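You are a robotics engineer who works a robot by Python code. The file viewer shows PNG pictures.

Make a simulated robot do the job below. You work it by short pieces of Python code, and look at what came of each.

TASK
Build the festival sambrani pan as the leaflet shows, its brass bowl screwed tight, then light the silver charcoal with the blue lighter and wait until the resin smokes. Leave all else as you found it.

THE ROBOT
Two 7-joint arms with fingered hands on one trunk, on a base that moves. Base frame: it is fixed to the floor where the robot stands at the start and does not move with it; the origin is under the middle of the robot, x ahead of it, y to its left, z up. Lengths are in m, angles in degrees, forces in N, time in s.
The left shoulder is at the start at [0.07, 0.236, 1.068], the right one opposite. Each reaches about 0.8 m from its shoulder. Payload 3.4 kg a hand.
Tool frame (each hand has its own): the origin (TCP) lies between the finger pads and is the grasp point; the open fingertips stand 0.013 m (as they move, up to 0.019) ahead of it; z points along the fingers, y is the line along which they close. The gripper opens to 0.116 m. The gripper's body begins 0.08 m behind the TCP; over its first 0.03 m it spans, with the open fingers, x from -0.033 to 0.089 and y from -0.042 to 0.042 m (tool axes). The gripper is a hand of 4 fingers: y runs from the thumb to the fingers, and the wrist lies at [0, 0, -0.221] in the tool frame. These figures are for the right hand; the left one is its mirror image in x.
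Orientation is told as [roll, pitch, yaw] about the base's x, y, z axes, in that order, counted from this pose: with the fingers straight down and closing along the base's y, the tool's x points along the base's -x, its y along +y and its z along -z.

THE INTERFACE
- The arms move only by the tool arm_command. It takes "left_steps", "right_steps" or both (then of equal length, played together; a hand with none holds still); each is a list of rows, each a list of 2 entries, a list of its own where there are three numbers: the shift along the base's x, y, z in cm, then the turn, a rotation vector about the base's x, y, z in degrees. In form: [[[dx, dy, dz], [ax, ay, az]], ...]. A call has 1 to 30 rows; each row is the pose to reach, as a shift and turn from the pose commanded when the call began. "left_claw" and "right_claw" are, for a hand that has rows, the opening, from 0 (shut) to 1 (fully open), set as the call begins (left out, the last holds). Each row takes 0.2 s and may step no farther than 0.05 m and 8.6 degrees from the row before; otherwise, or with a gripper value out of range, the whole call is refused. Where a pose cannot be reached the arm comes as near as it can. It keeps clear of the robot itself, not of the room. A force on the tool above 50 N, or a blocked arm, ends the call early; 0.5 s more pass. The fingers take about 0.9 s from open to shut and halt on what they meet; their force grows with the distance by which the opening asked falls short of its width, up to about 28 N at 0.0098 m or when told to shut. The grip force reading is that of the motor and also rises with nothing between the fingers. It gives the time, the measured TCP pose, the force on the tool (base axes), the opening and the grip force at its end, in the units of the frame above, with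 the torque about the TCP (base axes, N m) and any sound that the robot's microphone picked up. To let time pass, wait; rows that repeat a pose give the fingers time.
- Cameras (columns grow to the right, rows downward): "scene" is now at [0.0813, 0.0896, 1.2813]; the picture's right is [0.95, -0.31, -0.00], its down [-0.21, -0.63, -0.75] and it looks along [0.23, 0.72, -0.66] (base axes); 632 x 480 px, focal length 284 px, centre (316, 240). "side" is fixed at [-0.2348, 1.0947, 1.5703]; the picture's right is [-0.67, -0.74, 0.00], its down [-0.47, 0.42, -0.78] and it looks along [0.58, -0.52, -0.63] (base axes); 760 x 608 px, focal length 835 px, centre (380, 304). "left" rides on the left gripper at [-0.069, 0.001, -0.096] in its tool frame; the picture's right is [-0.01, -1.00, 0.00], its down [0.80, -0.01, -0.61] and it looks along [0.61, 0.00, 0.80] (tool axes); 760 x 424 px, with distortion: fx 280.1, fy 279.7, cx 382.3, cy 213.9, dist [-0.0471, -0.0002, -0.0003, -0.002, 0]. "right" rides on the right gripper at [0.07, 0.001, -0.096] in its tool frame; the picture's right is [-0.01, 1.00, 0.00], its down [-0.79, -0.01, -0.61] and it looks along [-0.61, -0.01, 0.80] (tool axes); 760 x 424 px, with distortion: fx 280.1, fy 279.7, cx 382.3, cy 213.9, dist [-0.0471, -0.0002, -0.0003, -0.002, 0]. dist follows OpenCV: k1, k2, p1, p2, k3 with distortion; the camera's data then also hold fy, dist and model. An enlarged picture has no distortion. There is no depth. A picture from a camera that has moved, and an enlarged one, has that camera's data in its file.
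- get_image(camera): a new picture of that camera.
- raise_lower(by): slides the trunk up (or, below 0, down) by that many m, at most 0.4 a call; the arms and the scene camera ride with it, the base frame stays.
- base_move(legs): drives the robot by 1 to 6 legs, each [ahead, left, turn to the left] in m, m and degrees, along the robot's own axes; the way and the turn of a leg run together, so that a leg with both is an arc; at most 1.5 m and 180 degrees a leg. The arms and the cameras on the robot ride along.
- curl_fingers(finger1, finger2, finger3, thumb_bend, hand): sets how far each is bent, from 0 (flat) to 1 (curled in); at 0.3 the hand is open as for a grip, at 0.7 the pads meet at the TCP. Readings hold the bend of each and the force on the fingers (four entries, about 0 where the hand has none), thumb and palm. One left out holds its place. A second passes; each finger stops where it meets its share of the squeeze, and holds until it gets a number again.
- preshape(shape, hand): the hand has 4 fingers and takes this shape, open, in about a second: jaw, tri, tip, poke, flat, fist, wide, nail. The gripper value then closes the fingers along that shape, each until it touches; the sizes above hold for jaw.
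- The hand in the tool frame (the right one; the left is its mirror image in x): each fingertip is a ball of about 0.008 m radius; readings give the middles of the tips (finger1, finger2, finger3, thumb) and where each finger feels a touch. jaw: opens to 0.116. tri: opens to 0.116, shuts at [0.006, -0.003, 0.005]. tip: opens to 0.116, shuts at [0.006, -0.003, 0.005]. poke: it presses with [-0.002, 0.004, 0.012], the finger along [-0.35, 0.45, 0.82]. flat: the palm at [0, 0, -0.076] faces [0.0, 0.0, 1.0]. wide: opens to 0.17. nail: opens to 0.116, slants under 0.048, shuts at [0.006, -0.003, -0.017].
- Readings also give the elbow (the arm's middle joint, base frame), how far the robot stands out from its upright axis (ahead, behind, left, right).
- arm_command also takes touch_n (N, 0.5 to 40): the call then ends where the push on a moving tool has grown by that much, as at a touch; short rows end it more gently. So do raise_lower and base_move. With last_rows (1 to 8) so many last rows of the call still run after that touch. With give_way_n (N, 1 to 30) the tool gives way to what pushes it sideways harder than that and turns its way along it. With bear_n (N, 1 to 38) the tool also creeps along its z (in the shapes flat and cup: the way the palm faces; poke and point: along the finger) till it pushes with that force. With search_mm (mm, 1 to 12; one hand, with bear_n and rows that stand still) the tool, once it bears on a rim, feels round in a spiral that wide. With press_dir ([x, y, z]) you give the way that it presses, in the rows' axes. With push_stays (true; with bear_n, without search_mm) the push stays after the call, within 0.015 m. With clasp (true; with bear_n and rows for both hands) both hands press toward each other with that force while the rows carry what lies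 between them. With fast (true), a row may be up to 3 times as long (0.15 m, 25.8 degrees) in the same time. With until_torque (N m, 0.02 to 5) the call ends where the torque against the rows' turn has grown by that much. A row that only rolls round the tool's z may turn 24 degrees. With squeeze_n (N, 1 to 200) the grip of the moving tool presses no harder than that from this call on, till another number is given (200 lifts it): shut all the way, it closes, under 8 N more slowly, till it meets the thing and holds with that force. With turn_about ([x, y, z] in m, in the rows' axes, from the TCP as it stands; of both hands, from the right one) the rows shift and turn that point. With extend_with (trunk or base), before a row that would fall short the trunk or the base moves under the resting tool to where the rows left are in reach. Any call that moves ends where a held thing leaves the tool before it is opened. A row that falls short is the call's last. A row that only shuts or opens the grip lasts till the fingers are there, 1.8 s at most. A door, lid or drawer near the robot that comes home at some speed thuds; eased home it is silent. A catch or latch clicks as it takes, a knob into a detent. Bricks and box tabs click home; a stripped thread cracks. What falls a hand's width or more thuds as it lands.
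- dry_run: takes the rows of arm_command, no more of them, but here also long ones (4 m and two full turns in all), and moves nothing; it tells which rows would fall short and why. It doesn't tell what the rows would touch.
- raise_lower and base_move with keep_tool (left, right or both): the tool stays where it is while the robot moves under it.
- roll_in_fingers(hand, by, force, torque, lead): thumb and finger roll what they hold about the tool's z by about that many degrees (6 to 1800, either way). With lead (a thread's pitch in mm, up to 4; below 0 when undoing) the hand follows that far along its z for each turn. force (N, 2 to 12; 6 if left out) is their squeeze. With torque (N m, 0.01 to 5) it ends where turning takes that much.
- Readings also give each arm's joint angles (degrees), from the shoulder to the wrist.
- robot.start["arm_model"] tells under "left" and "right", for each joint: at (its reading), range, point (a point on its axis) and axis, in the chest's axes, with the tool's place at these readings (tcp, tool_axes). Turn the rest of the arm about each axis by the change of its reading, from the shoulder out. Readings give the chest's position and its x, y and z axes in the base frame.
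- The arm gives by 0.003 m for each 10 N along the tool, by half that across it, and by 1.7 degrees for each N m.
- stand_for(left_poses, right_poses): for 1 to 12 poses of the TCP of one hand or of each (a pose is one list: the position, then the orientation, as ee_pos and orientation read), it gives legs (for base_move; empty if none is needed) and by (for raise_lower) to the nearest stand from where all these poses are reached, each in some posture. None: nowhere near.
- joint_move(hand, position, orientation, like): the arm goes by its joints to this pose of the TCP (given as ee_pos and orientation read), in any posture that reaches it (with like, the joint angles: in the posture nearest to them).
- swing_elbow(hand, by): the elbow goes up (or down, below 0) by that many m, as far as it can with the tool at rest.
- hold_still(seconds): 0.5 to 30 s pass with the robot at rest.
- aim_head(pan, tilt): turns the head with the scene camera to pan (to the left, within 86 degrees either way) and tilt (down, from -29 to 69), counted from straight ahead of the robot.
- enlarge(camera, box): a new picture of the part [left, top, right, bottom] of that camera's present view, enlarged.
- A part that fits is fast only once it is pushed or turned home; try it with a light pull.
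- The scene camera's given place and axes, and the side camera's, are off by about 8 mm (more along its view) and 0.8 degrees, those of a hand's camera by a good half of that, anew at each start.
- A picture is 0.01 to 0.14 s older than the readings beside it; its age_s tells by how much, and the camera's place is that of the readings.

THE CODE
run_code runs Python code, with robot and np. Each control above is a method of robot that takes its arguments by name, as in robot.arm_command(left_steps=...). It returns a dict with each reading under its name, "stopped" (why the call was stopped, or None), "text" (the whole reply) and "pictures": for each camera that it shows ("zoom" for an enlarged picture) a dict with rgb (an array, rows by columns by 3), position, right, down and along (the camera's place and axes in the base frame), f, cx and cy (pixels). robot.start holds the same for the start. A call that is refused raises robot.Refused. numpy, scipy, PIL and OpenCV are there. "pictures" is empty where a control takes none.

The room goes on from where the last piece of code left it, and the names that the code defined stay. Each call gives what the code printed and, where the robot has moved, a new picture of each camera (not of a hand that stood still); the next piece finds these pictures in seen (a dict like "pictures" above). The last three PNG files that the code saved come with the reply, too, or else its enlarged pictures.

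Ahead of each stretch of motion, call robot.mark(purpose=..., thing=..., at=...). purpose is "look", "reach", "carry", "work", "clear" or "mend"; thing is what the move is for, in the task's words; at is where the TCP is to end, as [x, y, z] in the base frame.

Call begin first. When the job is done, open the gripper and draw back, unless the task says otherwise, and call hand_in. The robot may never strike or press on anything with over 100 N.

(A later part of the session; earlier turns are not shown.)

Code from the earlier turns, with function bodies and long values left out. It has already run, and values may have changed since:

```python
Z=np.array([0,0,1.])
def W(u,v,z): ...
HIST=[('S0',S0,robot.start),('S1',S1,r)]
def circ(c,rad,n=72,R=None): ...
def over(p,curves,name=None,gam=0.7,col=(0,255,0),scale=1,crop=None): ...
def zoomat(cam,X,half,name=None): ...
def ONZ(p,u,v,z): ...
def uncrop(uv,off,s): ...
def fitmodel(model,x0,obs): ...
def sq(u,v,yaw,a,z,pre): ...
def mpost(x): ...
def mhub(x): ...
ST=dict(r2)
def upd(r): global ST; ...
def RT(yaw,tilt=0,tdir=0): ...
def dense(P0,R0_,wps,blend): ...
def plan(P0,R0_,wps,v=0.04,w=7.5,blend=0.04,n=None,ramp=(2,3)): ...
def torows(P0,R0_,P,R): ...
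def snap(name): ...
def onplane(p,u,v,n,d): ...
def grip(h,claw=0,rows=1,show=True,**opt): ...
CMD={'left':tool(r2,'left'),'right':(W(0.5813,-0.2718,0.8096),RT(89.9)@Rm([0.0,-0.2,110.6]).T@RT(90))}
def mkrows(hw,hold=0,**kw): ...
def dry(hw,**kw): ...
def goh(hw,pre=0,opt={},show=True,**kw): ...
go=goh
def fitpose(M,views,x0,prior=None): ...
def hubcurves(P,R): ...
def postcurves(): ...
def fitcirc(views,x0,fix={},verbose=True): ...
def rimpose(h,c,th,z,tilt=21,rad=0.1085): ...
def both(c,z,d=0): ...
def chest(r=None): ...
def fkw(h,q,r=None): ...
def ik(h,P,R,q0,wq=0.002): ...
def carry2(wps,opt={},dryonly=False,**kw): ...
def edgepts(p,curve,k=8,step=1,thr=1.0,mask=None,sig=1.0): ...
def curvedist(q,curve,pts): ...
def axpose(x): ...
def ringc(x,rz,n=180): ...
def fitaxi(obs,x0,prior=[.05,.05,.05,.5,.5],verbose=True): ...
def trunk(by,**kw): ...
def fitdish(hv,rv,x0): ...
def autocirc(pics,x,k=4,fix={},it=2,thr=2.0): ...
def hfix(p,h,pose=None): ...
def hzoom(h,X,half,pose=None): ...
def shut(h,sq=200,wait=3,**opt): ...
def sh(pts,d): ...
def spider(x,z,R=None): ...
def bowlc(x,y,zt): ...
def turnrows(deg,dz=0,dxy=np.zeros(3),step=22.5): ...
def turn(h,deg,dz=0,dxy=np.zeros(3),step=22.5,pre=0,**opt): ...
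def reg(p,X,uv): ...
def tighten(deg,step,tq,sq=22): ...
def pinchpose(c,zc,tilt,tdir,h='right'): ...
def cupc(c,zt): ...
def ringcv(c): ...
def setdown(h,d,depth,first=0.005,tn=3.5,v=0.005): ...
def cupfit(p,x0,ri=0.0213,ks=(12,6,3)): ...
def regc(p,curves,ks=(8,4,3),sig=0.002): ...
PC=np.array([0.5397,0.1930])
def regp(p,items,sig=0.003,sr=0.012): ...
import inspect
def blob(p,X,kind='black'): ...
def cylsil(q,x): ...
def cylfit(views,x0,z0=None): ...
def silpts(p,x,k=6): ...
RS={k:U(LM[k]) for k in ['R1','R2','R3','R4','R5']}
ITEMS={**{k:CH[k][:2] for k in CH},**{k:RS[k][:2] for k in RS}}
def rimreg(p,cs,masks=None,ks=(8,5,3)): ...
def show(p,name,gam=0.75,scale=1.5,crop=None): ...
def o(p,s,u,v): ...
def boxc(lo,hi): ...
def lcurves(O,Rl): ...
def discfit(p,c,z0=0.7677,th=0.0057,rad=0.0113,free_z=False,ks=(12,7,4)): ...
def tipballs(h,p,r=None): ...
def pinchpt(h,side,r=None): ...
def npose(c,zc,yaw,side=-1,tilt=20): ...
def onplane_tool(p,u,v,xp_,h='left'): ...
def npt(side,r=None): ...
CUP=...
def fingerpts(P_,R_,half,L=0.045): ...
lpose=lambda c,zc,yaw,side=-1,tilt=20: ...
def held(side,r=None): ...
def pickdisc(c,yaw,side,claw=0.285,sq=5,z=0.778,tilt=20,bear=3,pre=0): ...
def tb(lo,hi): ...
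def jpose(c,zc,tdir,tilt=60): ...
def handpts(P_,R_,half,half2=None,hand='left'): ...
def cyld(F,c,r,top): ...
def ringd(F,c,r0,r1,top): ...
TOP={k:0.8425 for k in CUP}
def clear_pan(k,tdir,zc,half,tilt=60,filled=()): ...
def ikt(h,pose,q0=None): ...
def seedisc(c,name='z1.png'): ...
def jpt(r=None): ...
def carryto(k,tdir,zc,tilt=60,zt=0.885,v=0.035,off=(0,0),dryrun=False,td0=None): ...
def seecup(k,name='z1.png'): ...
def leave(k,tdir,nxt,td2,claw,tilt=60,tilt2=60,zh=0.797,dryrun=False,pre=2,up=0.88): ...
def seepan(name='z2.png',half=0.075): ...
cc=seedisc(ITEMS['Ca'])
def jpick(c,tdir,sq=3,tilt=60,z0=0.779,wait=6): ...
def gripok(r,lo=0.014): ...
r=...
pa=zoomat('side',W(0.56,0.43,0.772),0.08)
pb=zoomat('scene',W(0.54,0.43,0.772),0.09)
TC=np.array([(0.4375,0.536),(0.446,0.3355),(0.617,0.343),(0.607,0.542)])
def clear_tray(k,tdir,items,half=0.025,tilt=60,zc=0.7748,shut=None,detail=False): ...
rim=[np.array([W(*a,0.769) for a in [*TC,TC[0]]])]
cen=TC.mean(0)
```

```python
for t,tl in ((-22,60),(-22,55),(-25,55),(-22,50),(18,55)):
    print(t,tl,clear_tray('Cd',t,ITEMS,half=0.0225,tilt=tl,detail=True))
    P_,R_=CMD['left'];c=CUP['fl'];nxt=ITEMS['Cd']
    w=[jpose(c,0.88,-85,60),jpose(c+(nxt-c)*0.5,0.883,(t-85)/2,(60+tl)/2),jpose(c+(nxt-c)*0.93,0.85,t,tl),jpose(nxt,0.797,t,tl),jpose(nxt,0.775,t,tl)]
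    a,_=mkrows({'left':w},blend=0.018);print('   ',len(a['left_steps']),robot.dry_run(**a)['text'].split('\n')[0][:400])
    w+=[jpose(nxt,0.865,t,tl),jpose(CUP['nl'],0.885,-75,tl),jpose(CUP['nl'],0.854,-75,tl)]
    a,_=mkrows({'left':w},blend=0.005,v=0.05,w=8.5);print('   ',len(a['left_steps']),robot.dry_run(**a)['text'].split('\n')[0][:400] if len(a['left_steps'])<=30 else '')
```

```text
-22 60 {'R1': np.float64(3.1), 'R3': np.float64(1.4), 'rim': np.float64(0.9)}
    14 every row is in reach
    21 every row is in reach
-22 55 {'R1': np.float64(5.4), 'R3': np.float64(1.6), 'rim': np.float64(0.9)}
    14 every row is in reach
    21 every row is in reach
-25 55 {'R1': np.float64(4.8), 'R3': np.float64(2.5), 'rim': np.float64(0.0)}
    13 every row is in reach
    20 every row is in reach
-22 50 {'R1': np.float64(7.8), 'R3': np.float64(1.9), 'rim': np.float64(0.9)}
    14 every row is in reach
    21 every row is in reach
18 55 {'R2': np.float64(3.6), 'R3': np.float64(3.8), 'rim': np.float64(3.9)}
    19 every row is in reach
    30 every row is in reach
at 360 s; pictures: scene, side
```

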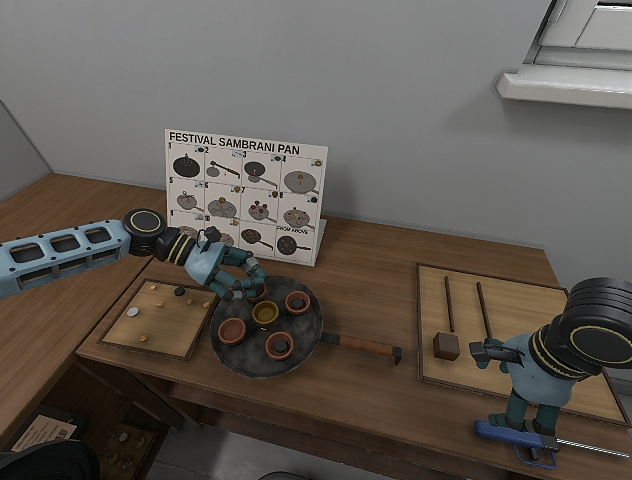

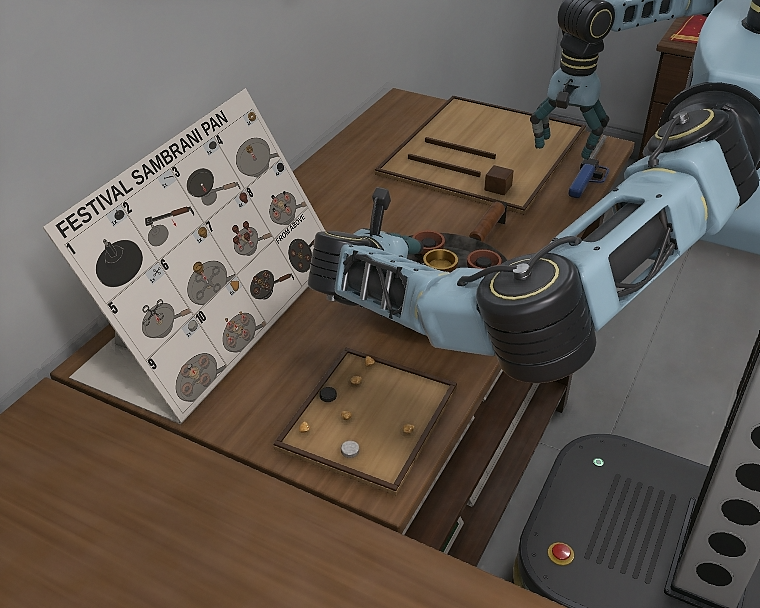

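```python
THING='fourth black charcoal'
r=leave('fl',-85,ITEMS['Cd'],-22,0.25,tilt2=56)
```

```text
t 363.8 stopped: None base [0.1301, 0.0803, 20.7] chest z 1.1302
  left U [0.5947 0.4318 0.8151] rpy [-0.1, -55.8, -1.5] F [-0.3, 0.0, 0.0] Tq [0.0, -0.02, -0.01] w 0.0272 gf 0.0 ff [0.0, 0.1, 0.0, 0.0, 0.1, 0.0] q [92.7, 104.4, -128.8, 113.6, 146.1, -6.8, 12.6]
  >> ["left joints allow a turn about the tool's z of: [220.0, -170.0]"]
   off mm [-1.5 -1.2 -0.2] deg [ 0.   0.2 -0. ] tips [[-0.0187, 0.0221, 0.0049], [0.0189, 0.0233, 0.0052], [0.0188, -0.0224, 0.0044], [-0.0188, -0.0225, 0.0051]] touch None
at 364 s; pictures: scene, left, side
```

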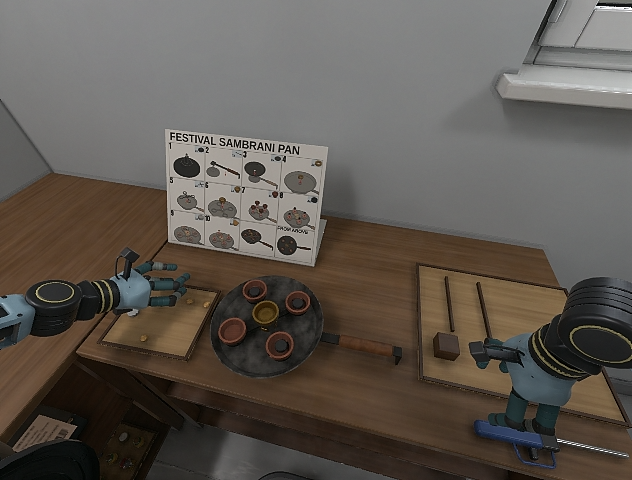

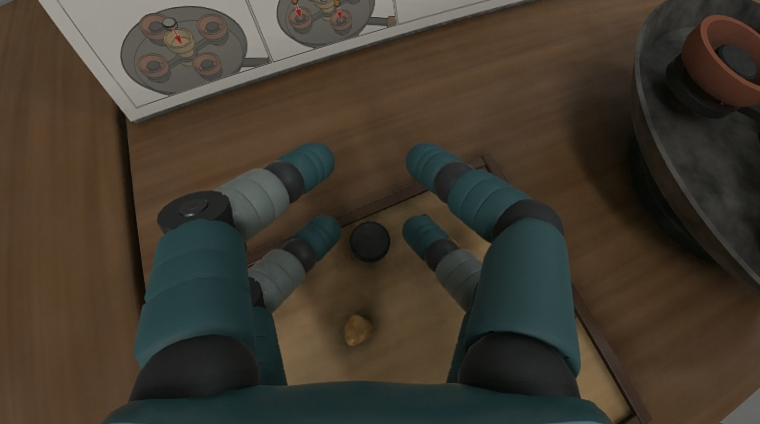

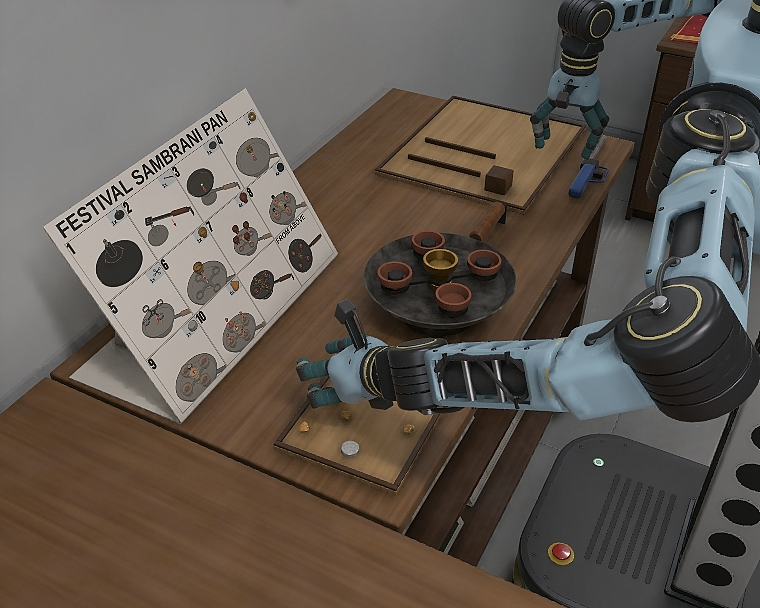

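```python
snap('S71');ps=seepan();cc=seedisc(ITEMS['Cd'])
pw=hzoom('left',W(*ITEMS['Cd'],0.773),0.05);F=handpts(*jpose(cc,0.776,-22,56),0.0225)
over(pw,[W(*f[:3])[None] for f in F[:48]],'z3.png',gam=0.6,scale=1.4)
```

```text
disc [0.5911 0.4363] 1.79 [0.5923 0.4367 0.7681] 0.36 expected [0.5898 0.4356]
at 364 s; pictures: z2.png, z1.png, z3.png
```

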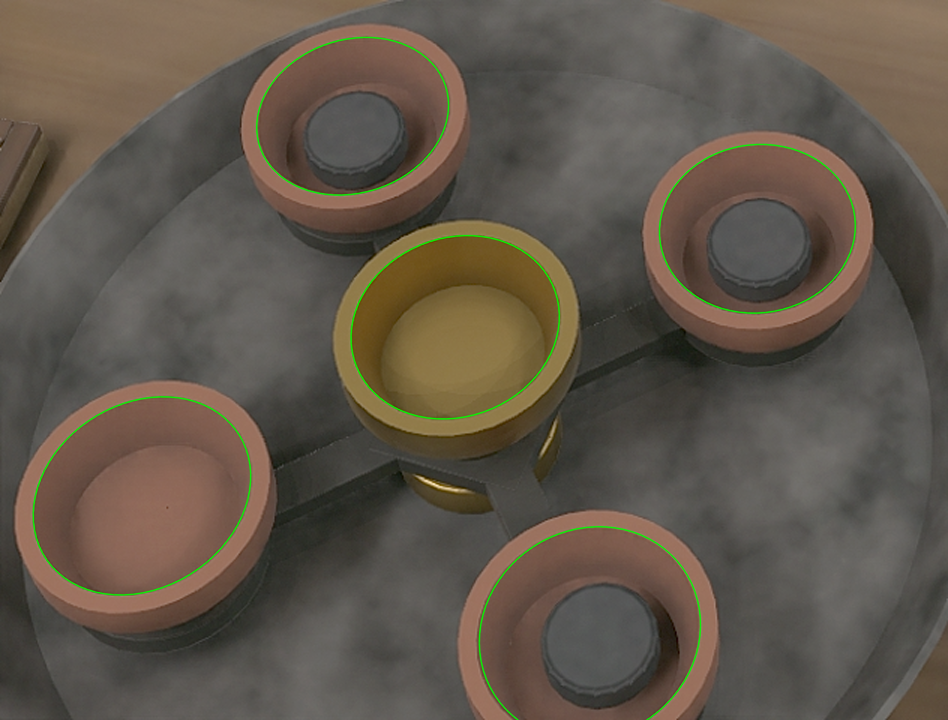

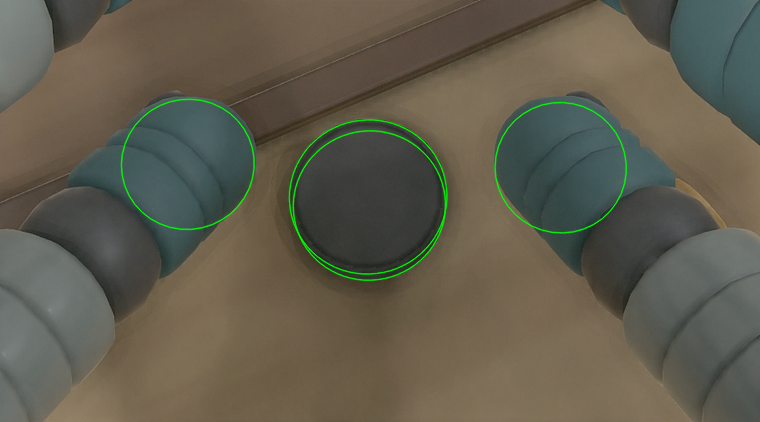

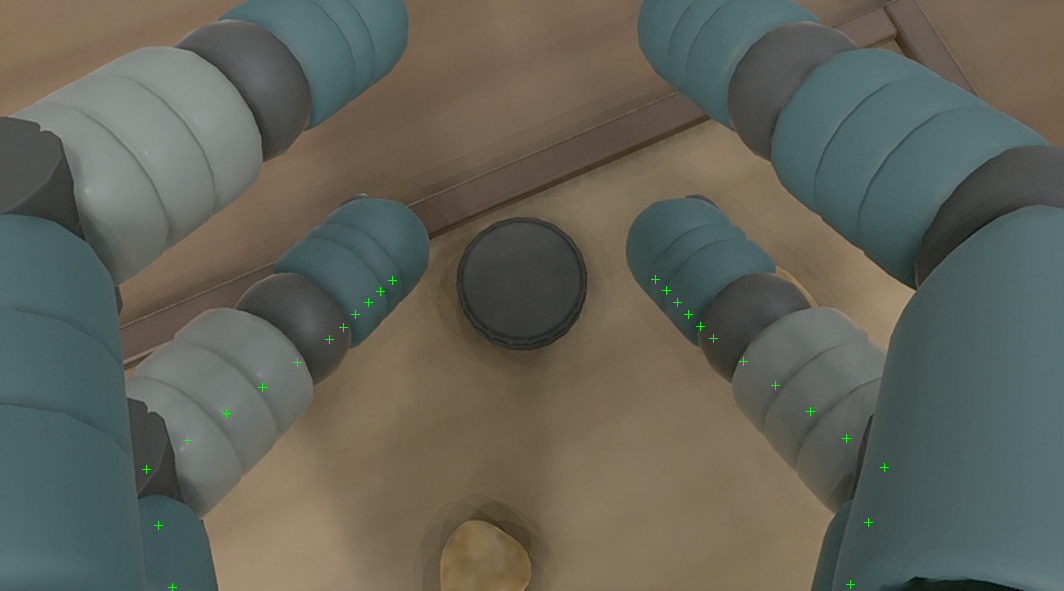

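```python
cc=np.array([0.5916,0.4363])
r=jpick(cc,-22,tilt=56)
if gripok(r):
    THING='fourth black charcoal to a clay cup'
    go({'left':[(CMD['left'][0]+0.012*Z,None)]},v=0.006,ramp=(1.5,1),show=False)
    if gripok(ST):
        carryto('nl',-75,0.8545,tilt=56,dryrun=True)
        r=carryto('nl',-75,0.8545,tilt=56)
```

```text
touch at [0.5907 0.435  0.7797] True
t 368.4 stopped: None base [0.1301, 0.0803, 20.7] chest z 1.1301
  left U [0.5967 0.4325 0.801 ] rpy [-0.2, -55.6, -1.0] F [0.7, -0.5, 1.8] Tq [-0.01, 0.0, 0.01] w 0.0 gf 3.5 ff [0.0, 1.9, 1.5, 0.0, 0.0, 0.0] q [101.7, 103.6, -138.7, 111.5, 149.0, -6.1, 8.5]
  >> ["left joints allow a turn about the tool's z of: [200.0, -170.0]"]
   tips [[-0.0195, 0.0065, 0.0047], [0.0198, 0.0087, 0.0047], [0.0186, -0.0097, 0.0032], [-0.0193, -0.006, 0.0051]] touch [None, [0.024, 0.0092, 0.009], [0.0241, -0.01, 0.0093], None]
[0.5902 0.435  0.7828]
grip ok False
at 368 s; pictures: scene, left, side
```

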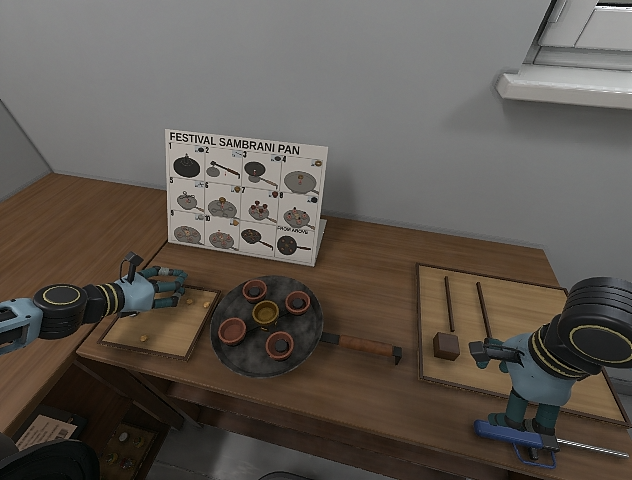

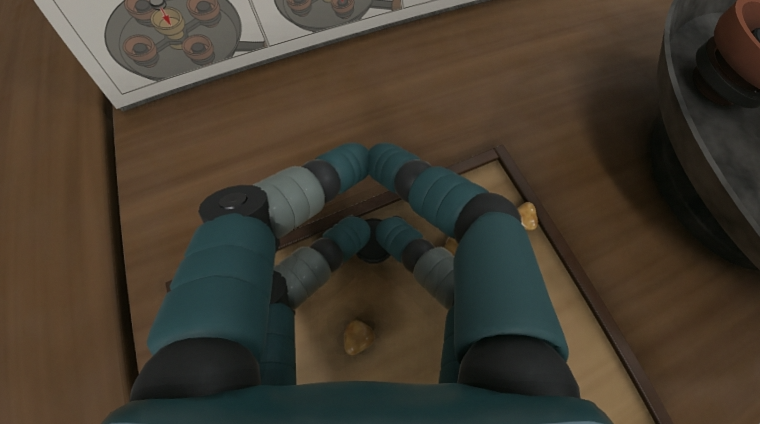

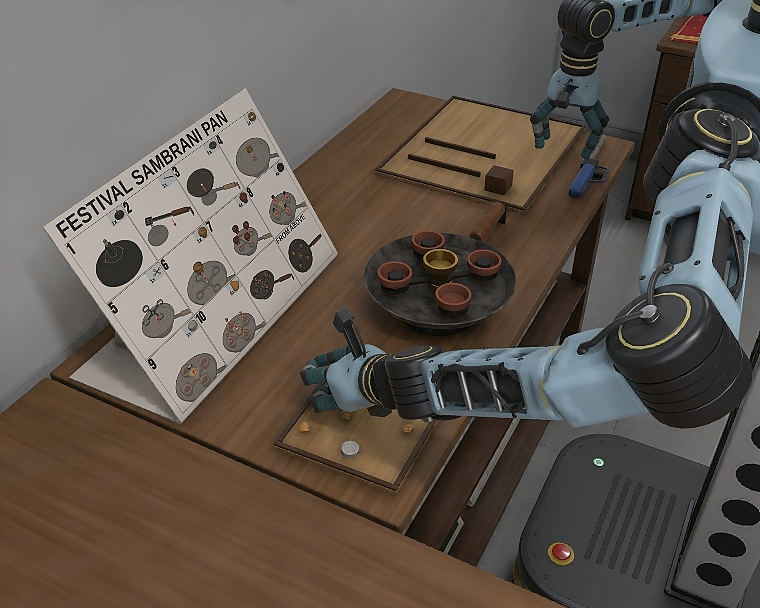

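```python
snap('S72')
print(type(HIST),list(HIST)[-6:] if isinstance(HIST,dict) else len(HIST))
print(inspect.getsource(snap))
pn=hzoom('left',W(0.575,0.41,0.773),0.04);show(pn,'z1.png',gam=0.6,scale=1.3)
p3=zoomat('scene',W(0.58,0.41,0.775),0.045);over(p3,[W(*RS['R3'])[None]],'z2.png',gam=0.6,scale=1.4)
```

```text
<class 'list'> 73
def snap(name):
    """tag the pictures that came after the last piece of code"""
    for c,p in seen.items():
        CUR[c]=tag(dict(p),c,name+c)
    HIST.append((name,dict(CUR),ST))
at 368 s; pictures: z1.png, z2.png
```

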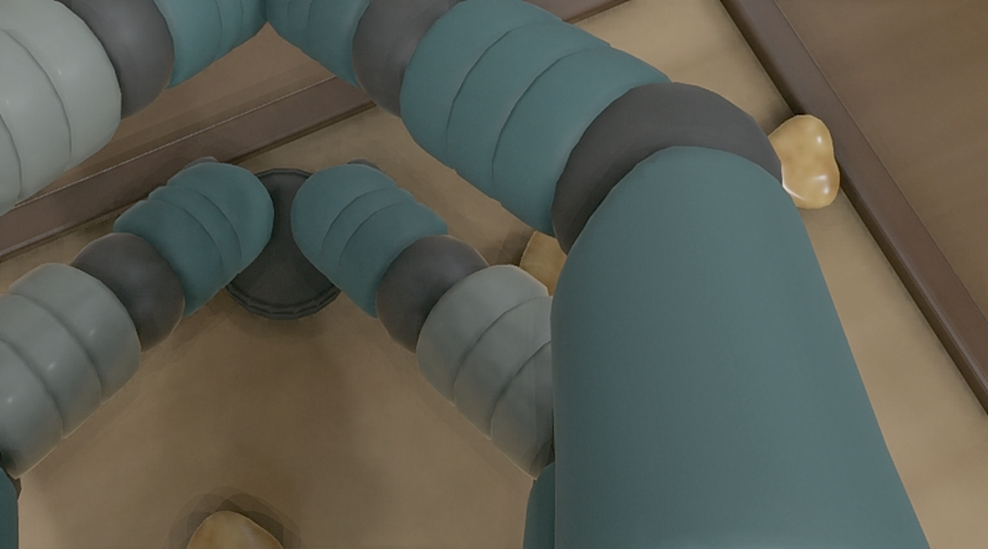

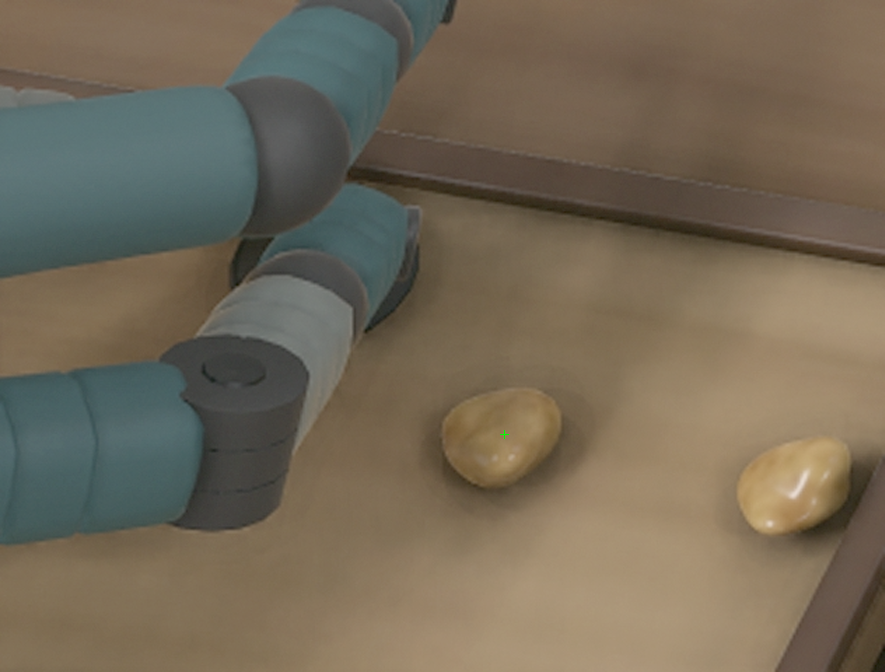

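```python
def jpick(c,tdir,sq=3,tilt=60,z0=0.779,wait=6,zmax=0.7778,skip=False):
    if not skip: r=go({'left':[jpose(c,z0,tdir,tilt)]},v=0.01,show=False)
    r=go({'left':[jpose(c,0.772,tdir,tilt)]},v=0.003,ramp=(1,1),opt=dict(touch_n=2),show=False);z1=jpt()[2];print('touch at',jpt(),bool(r['stopped']),r['left_finger forces'],r['left_touch'])
    if z1>zmax: return r
    r=shut('left',sq,wait=wait,bear_n=2,press_dir=[0,0,-1]);print(jpt());CMD['left']=jpose(c,(z1+jpt()[2])/2,tdir,tilt);return r
cc=np.array([0.5912,0.4368])
CMD['left']=jpose(np.array([0.5916,0.4363]),0.7815,-22,56)
robot.mark(purpose='mend',thing='fourth black charcoal',at=[float(a) for a in jpose(cc,0.776,-15,57)[0]])
r=go({'left':[jpose(cc,0.786,-19,56.5),jpose(cc,0.784,-15,57)]},n=4,opt=dict(left_claw=0.245))
```

```text
t 370.0 stopped: None base [0.1301, 0.0803, 20.7] chest z 1.1302
  left U [0.5964 0.4339 0.803 ] rpy [-0.2, -56.7, 5.7] F [-0.4, 0.0, -0.5] Tq [-0.03, -0.02, -0.02] w 0.0285 gf 0.0 ff [0.0, 0.1, 0.0, 0.1, 0.0, 0.0] q [97.8, 103.9, -136.9, 115.6, 149.8, 3.4, 11.1]
  >> ["left joints allow a turn about the tool's z of: [230.0, -170.0]"]
   off mm [-1.2 -1.2  0.6] deg [-0.   0.3  0.1] tips [[-0.0192, 0.0222, 0.005], [0.02, 0.022, 0.0057], [0.0186, -0.0229, 0.005], [-0.0191, -0.0222, 0.0042]] touch None
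at 370 s; pictures: scene, left, side
```

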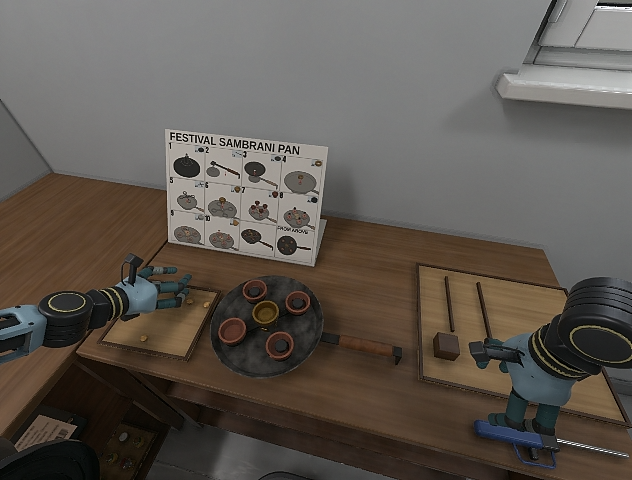

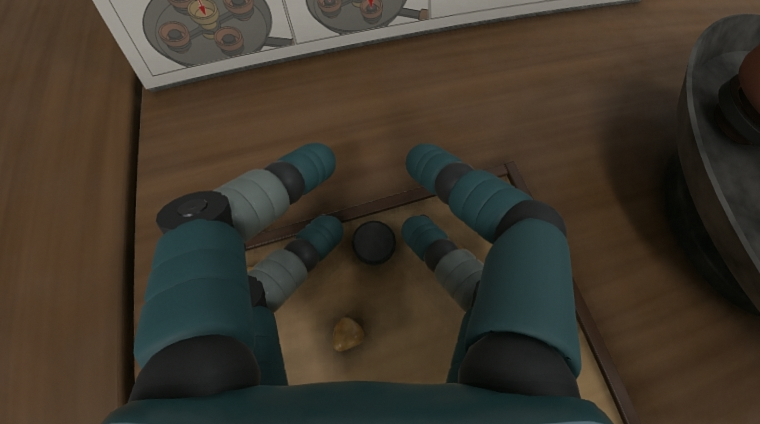

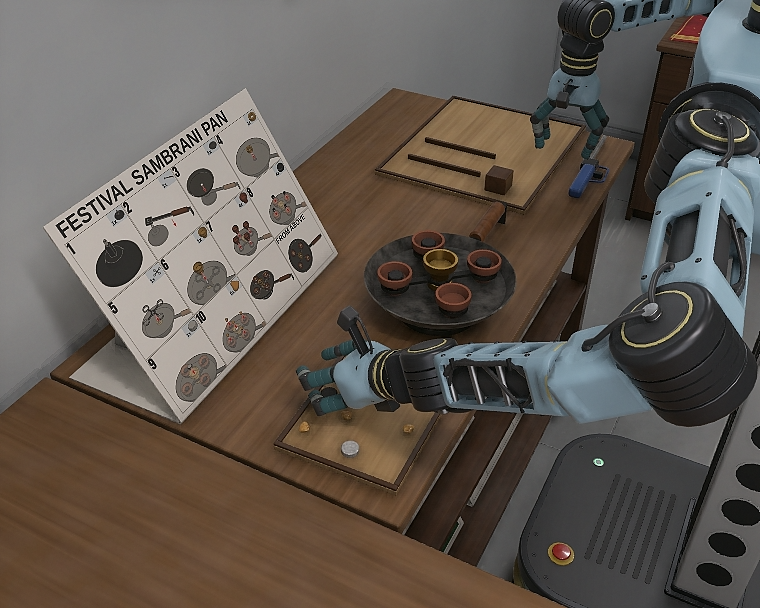

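```python
snap('S73');c1=seedisc(cc)
```

```text
disc [0.5899 0.4366] 0.48 [0.59   0.4366 0.7674] 0.49 expected [0.5912 0.4368]
at 370 s; pictures: z1.png
```

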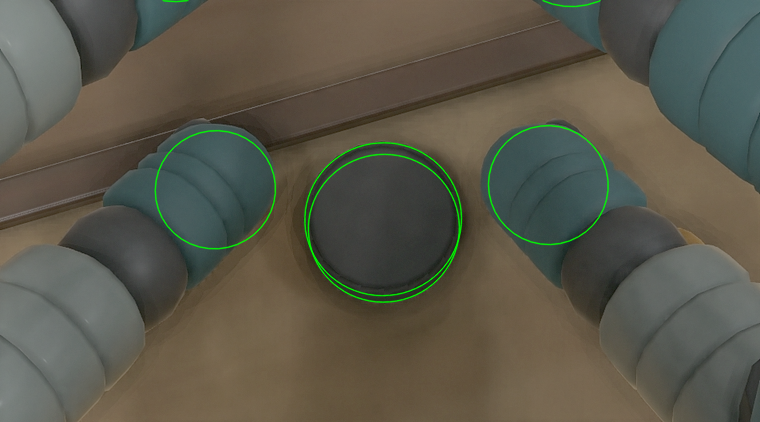

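```python
cc=np.array([0.5897,0.4366])
r=jpick(cc,-15,tilt=57,z0=0.780)
if gripok(r):
    THING='fourth black charcoal to a clay cup'
    robot.mark(purpose='carry',thing=THING,at=[float(a) for a in jpose(CUP['nl'],0.853,-75,57)[0]])
    go({'left':[(CMD['left'][0]+0.012*Z,None)]},v=0.006,ramp=(1.5,1),show=False)
    gripok(ST);carryto('nl',-75,0.8545,tilt=57,dryrun=True)
```

```text
Traceback (most recent call last):
  File "code181", line 2, in <module>
    r=jpick(cc,-15,tilt=57,z0=0.780)
  File "code179", line 3, in jpick
    r=go({'left':[jpose(c,0.772,tdir,tilt)]},v=0.003,ramp=(1,1),opt=dict(touch_n=2),show=False);z1=jpt()[2];print('touch at',jpt(),bool(r['stopped']),r['left_finger forces'],r['left_touch'])
                                                                                                                                                                              ~^^^^^^^^^^^^^^
KeyError: 'left_touch'
at 372 s; pictures: scene, left, side
```

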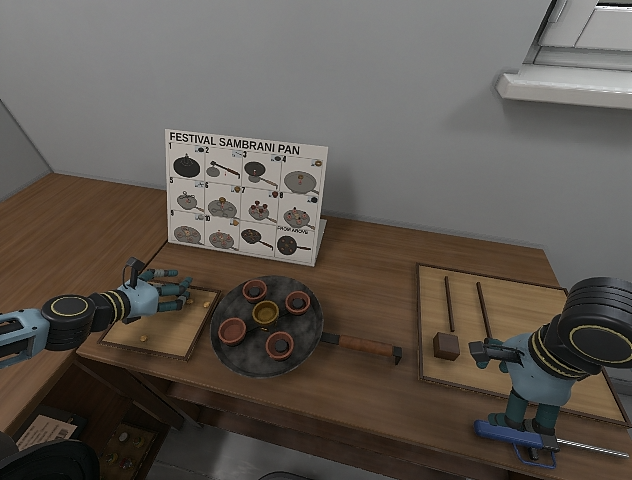

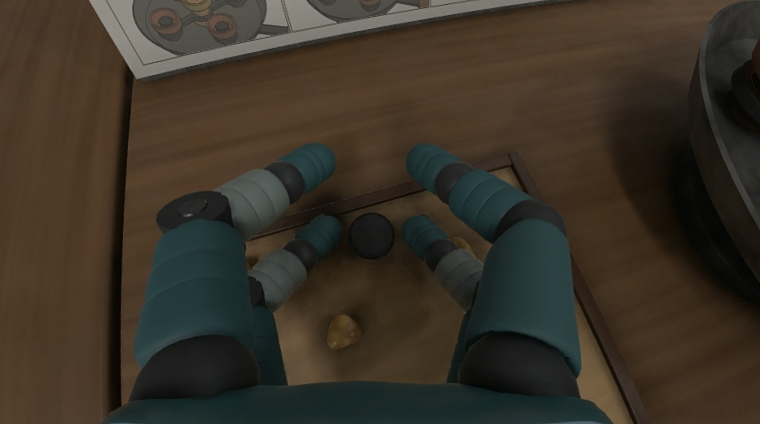

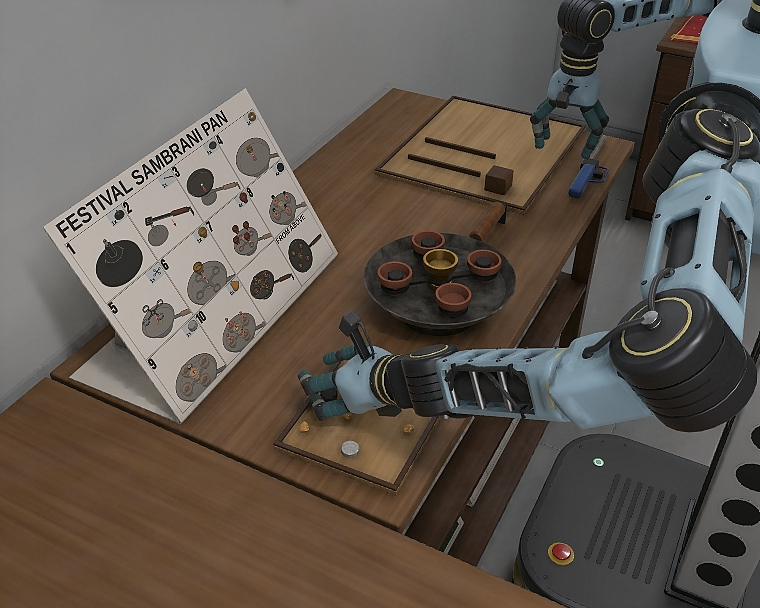

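```python
def jshut(c,tdir,sq=3,tilt=60,wait=6):
    z1=jpt()[2];r=shut('left',sq,wait=wait,bear_n=2,press_dir=[0,0,-1]);print(jpt());CMD['left']=jpose(c,(z1+jpt()[2])/2,tdir,tilt);return r
def jpick(c,tdir,sq=3,tilt=60,z0=0.779,wait=6,zmax=0.7778):
    r=go({'left':[jpose(c,z0,tdir,tilt)]},v=0.01,show=False)
    r=go({'left':[jpose(c,0.772,tdir,tilt)]},v=0.003,ramp=(1,1),opt=dict(touch_n=2),show=False);z1=jpt()[2];print('touch at',jpt(),bool(r['stopped']),r['left_finger forces'],r.get('left_touch'))
    return r if z1>zmax else jshut(c,tdir,sq,tilt,wait)
def gripok(r,lo=0.014):
    t=r['left_fingertips'];tc=r.get('left_touch') or [None]*4;ff=r['left_finger forces']
    ok=r['left_gripper_force']>2 and min(ff[1],ff[2])>2 and (t[1][1]-t[2][1])/2>lo and tc[1] is not None and tc[2] is not None and max(tc[1][0],tc[2][0])<0.0225
    print('grip ok',ok);return ok
print(jpt(),ST['stopped'])
if jpt()[2]<0.778:
    r=jshut(cc,-15,tilt=57)
    if gripok(r):
        THING='fourth black charcoal to a clay cup'
        robot.mark(purpose='carry',thing=THING,at=[float(a) for a in jpose(CUP['nl'],0.853,-75,57)[0]])
        go({'left':[(CMD['left'][0]+0.012*Z,None)]},v=0.006,ramp=(1.5,1))
        gripok(ST);carryto('nl',-75,0.8545,tilt=57,dryrun=True)
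```

```text
[0.589  0.4346 0.7762] stopped in row 4 (left hand): the force on the tool changed by as much as was asked; the commanded pose now lies on the row's line, as far along as the tool got
t 375.6 stopped: None base [0.1301, 0.0802, 20.7] chest z 1.1302
  left U [0.5951 0.4332 0.7946] rpy [-0.2, -56.7, 5.7] F [0.5, 0.3, -0.1] Tq [-0.05, 0.01, -0.02] w 0.0042 gf 3.3 ff [0.0, 1.8, 1.8, 0.1, 0.0, 0.1] q [103.4, 104.5, -142.9, 114.8, 147.5, 3.2, 12.0]
  >> ["left joints allow a turn about the tool's z of: [230.0, -170.0]"]
   tips [[-0.0189, 0.0055, 0.0052], [0.0194, 0.0189, 0.0042], [0.0182, -0.0165, 0.0043], [-0.0196, -0.0058, 0.0048]] touch [None, [0.0195, 0.0116, 0.0035], [0.0204, -0.0109, 0.0037], None]
[0.5887 0.4348 0.7762]
grip ok False
at 376 s; pictures: scene, left, side
```

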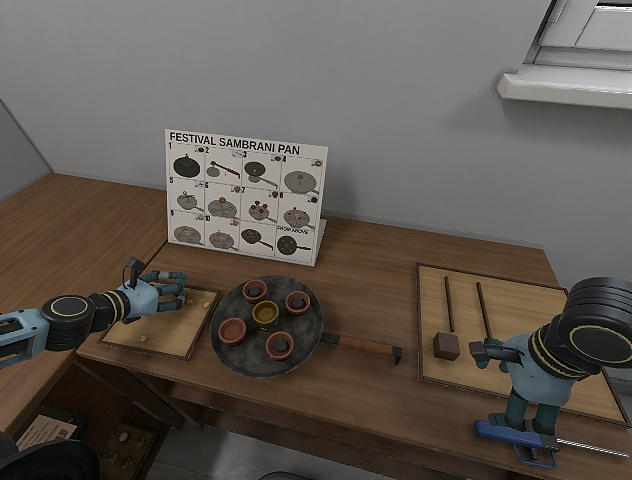

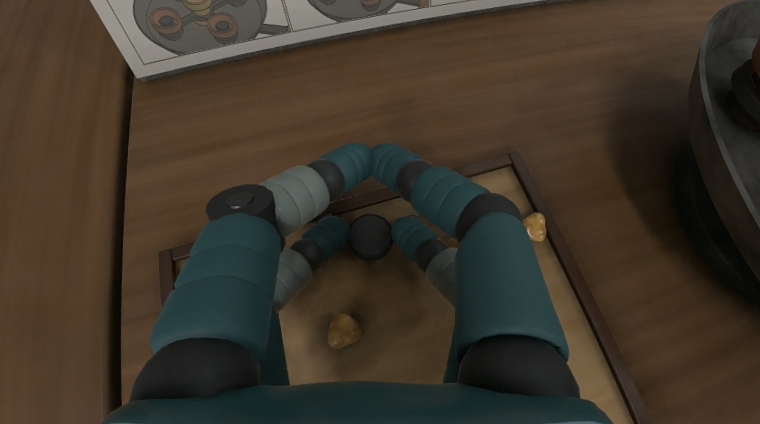

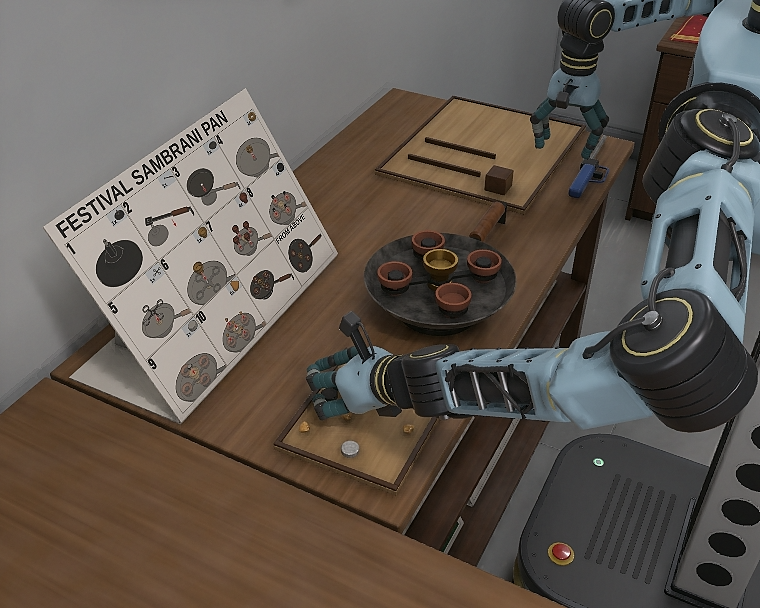

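```python
THING='fourth black charcoal to a clay cup'
robot.mark(purpose='carry',thing=THING,at=[float(a) for a in jpose(CUP['nl'],0.853,-75,57)[0]])
r=go({'left':[(CMD['left'][0]+0.012*Z,None)]},v=0.005,ramp=(2,1))
carryto('nl',-75,0.8545,tilt=57,dryrun=True)
if gripok(ST): r=carryto('nl',-75,0.8545,tilt=57)
```

```text
t 376.8 stopped: None base [0.1301, 0.0803, 20.7] chest z 1.1302
  left U [0.5955 0.4326 0.8071] rpy [-0.2, -56.7, 5.7] F [-0.5, 0.9, 0.4] Tq [-0.02, 0.0, 0.0] w 0.0042 gf 3.5 ff [0.0, 1.6, 1.8, 0.0, 0.0, 0.1] q [94.5, 104.1, -133.6, 116.5, 149.8, 3.5, 11.5]
  >> ["left joints allow a turn about the tool's z of: [230.0, -170.0]"]
   off mm [-0.6 -2.3  0.5] deg [-0.   0.3  0.1] tips [[-0.0189, 0.0055, 0.0052], [0.0194, 0.0189, 0.0042], [0.0182, -0.0165, 0.0043], [-0.0196, -0.0058, 0.0048]] touch [None, [0.0209, 0.0127, 0.0036], [0.0198, -0.0105, 0.0048], None]
13 rows: ['every row is in reach'] []
grip ok False
at 377 s; pictures: scene, left, side
```

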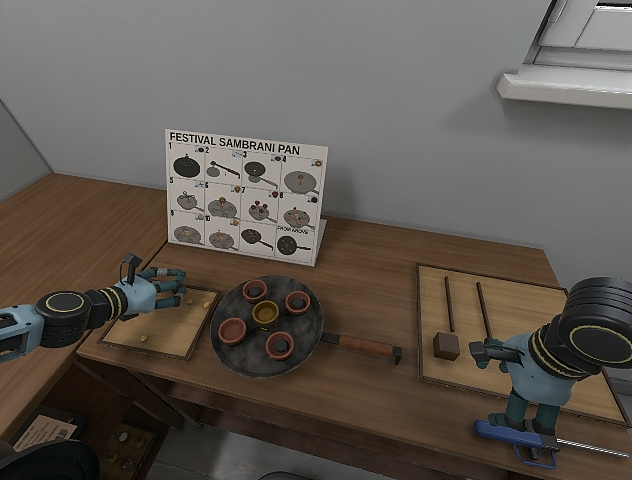

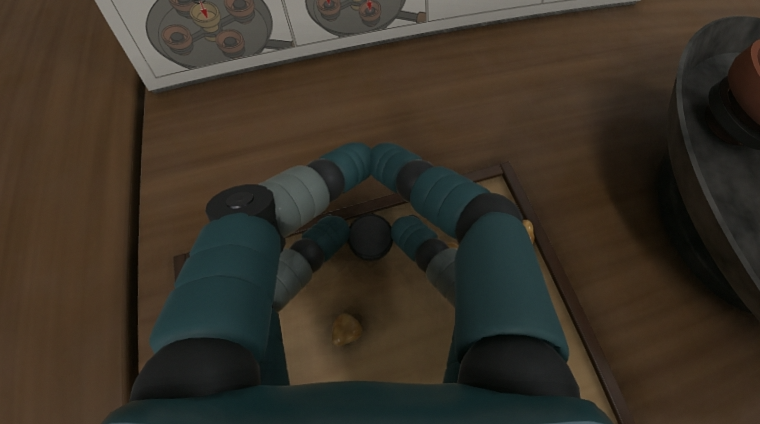

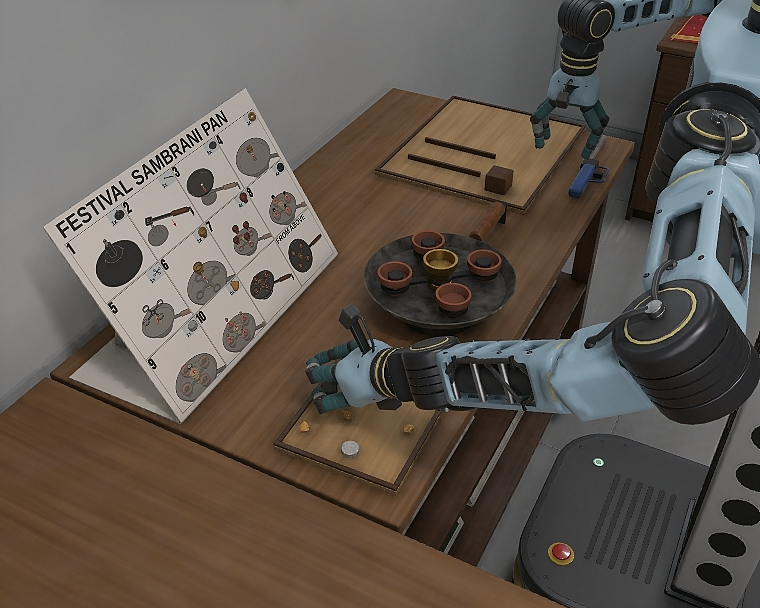

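```python
r=carryto('nl',-75,0.854,tilt=57,off=(0.0005,0.0015))
```

```text
t 379.9 stopped: None base [0.1301, 0.0803, 20.7] chest z 1.128
  left U [0.4973 0.24   0.8724] rpy [-0.2, -56.8, -54.2] F [-0.1, 0.1, -0.3] Tq [0.01, 0.02, -0.02] w 0.0041 gf 2.9 ff [0.0, 1.6, 1.6, 0.0, 0.1, 0.1] q [68.8, 99.1, -98.6, 128.3, 140.9, -37.6, 1.1]
  >> ["left joints allow a turn about the tool's z of: [180.0, -170.0]"]
   off mm [-0.6  0.1  0. ] deg [0.2 0.2 0.2] tips [[-0.0189, 0.0055, 0.0052], [0.0184, 0.0177, 0.0038], [0.0182, -0.0165, 0.0043], [-0.0196, -0.0058, 0.0048]] touch [None, [0.0215, 0.0118, 0.004], [0.0209, -0.0115, 0.0049], None]
at 380 s; pictures: scene, left, side
```

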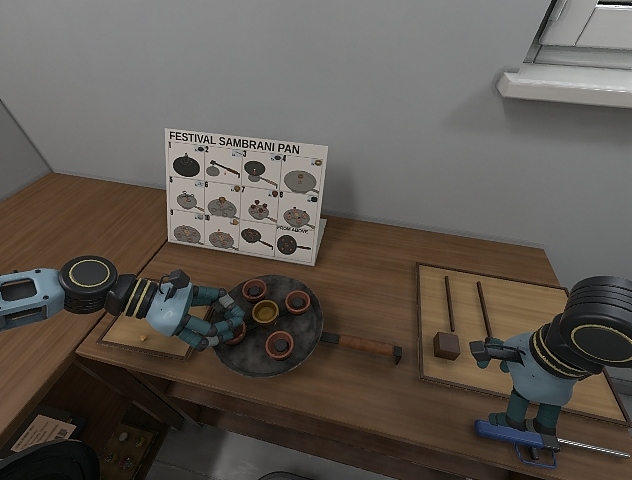

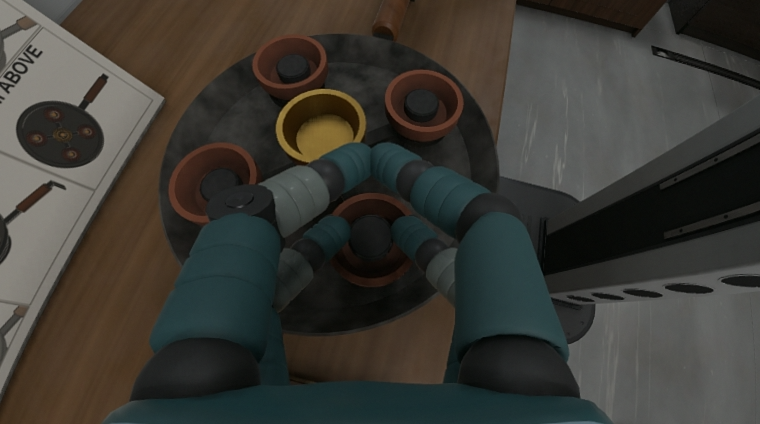

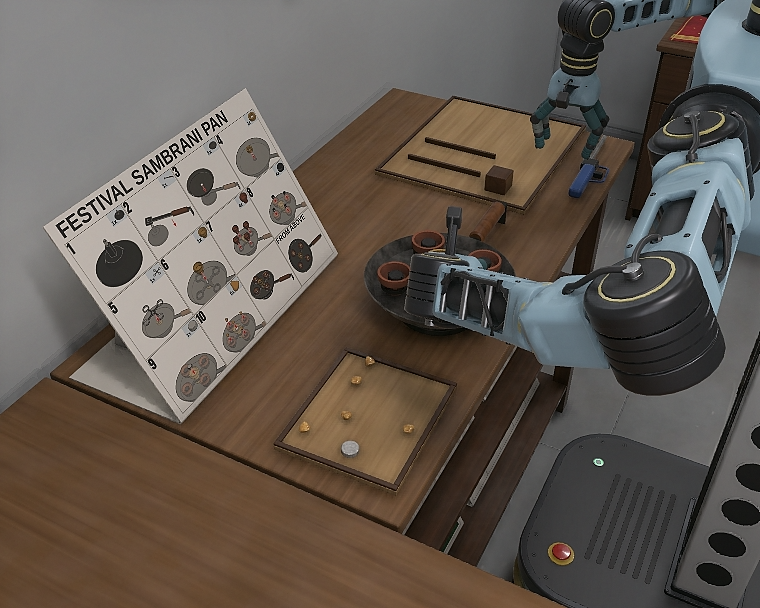

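```python
del ITEMS['Cd'];snap('S74')
for t in (-80,-70,-60): print(t,clear_tray('Cs',t,ITEMS,half=0.0237,detail=True),ikt('left',jpose(ITEMS['Cs'],0.776,t)))
THING='silver charcoal'
leave('nl',-75,ITEMS['Cs'],-70,0.27,tilt=57,zh=0.775,dryrun=True)
r=leave('nl',-75,ITEMS['Cs'],-70,0.27,tilt=57)
```

```text
-80 {'rim': np.float64(7.4)} (array([ 52,  76, -92,  49, 164, -90, -42]), np.float64(0.0))
-70 {'rim': np.float64(5.2)} (array([ 17,  83, -55,  61, 164, -80, -36]), np.float64(0.0))
-60 {'rim': np.float64(3.5)} (array([ 109,   98, -147,   77,  164,  -64,  -30]), np.float64(7.9))
11 rows: ['left hand would fall short: row 9, 10, 11 (row 9: joint 3, 5 at its end (1 is at the shoulder); short by 0.009 m and 0.0 degrees; another posture of the arm reaches the last pose; with extend_with the robot looks for a place from which the rows are in reach)'] []
t 383.8 stopped: None base [0.1301, 0.0803, 20.7] chest z 1.1268
  left U [0.5169 0.4914 0.8324] rpy [-0.9, -59.9, -48.7] F [-0.7, -0.1, 0.0] Tq [0.0, 0.05, 0.01] w 0.0309 gf 0.1 ff [0.0, 0.1, 0.0, 0.1, 0.0, 0.0] q [94.6, 92.3, -131.0, 71.6, 165.0, -77.0, -32.0]
  >> ['left hand out of reach, approached as far as the arm can: row 12 (row 12: joint 3, 5 at its end (1 is at the shoulder); short by 0.009 m and 0.0 degrees)', "left joints allow a turn about the tool's z of: [140.0, -200.0]"]
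   off mm [-2.2 -8.6 16.7] deg [-0.1  0.5  0.1] tips [[-0.0192, 0.024, 0.0052], [0.0187, 0.0233, 0.0037], [0.019, -0.0239, 0.0052], [-0.0195, -0.024, 0.0048]] touch None
at 384 s; pictures: scene, left, side
```

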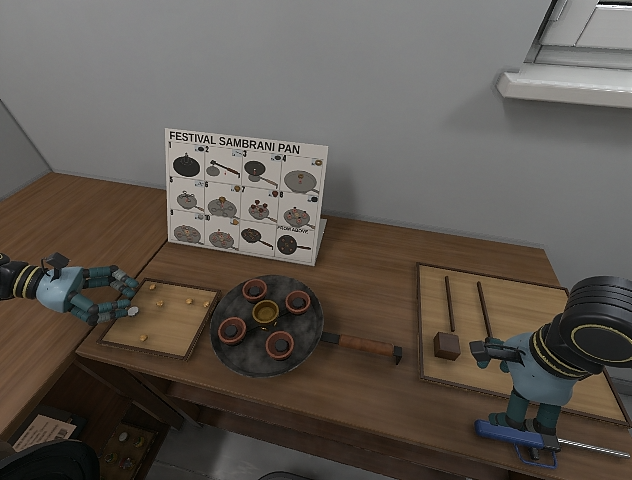

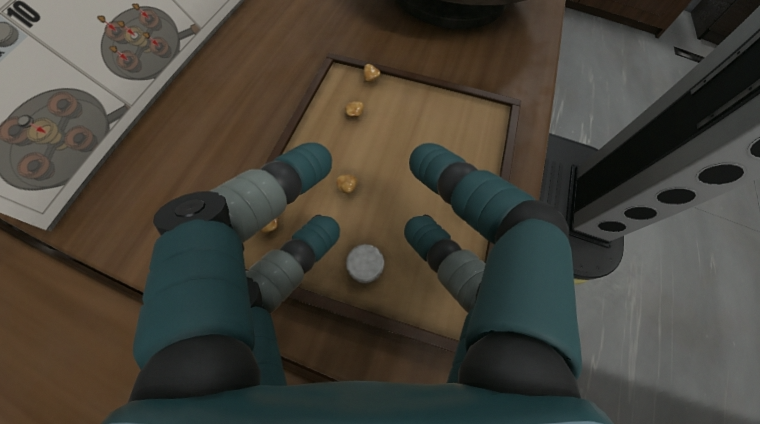

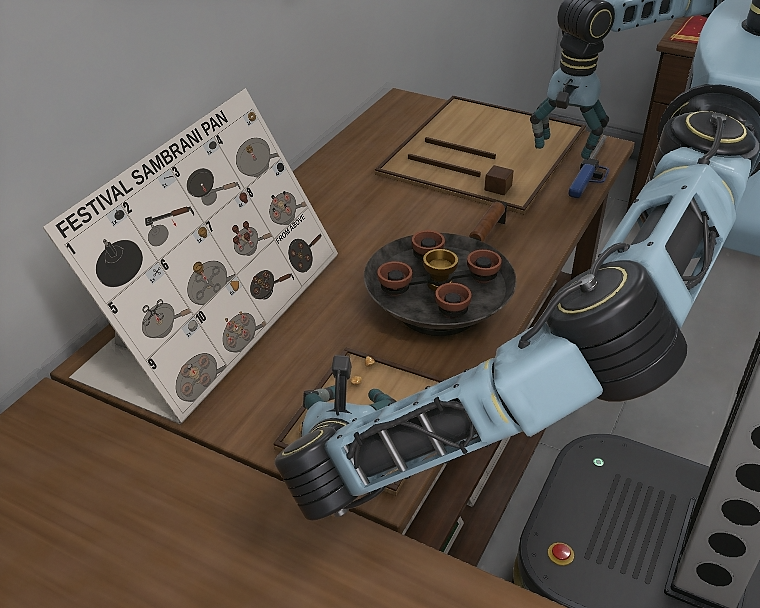

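```python
snap('S75');ps=seepan();cc=seedisc(ITEMS['Cs'])
```

```text
disc [0.5156 0.5063] 1.5 [0.5158 0.5061 0.7662] 1.56 expected [0.5172 0.5053]
at 384 s; pictures: z2.png, z1.png
```

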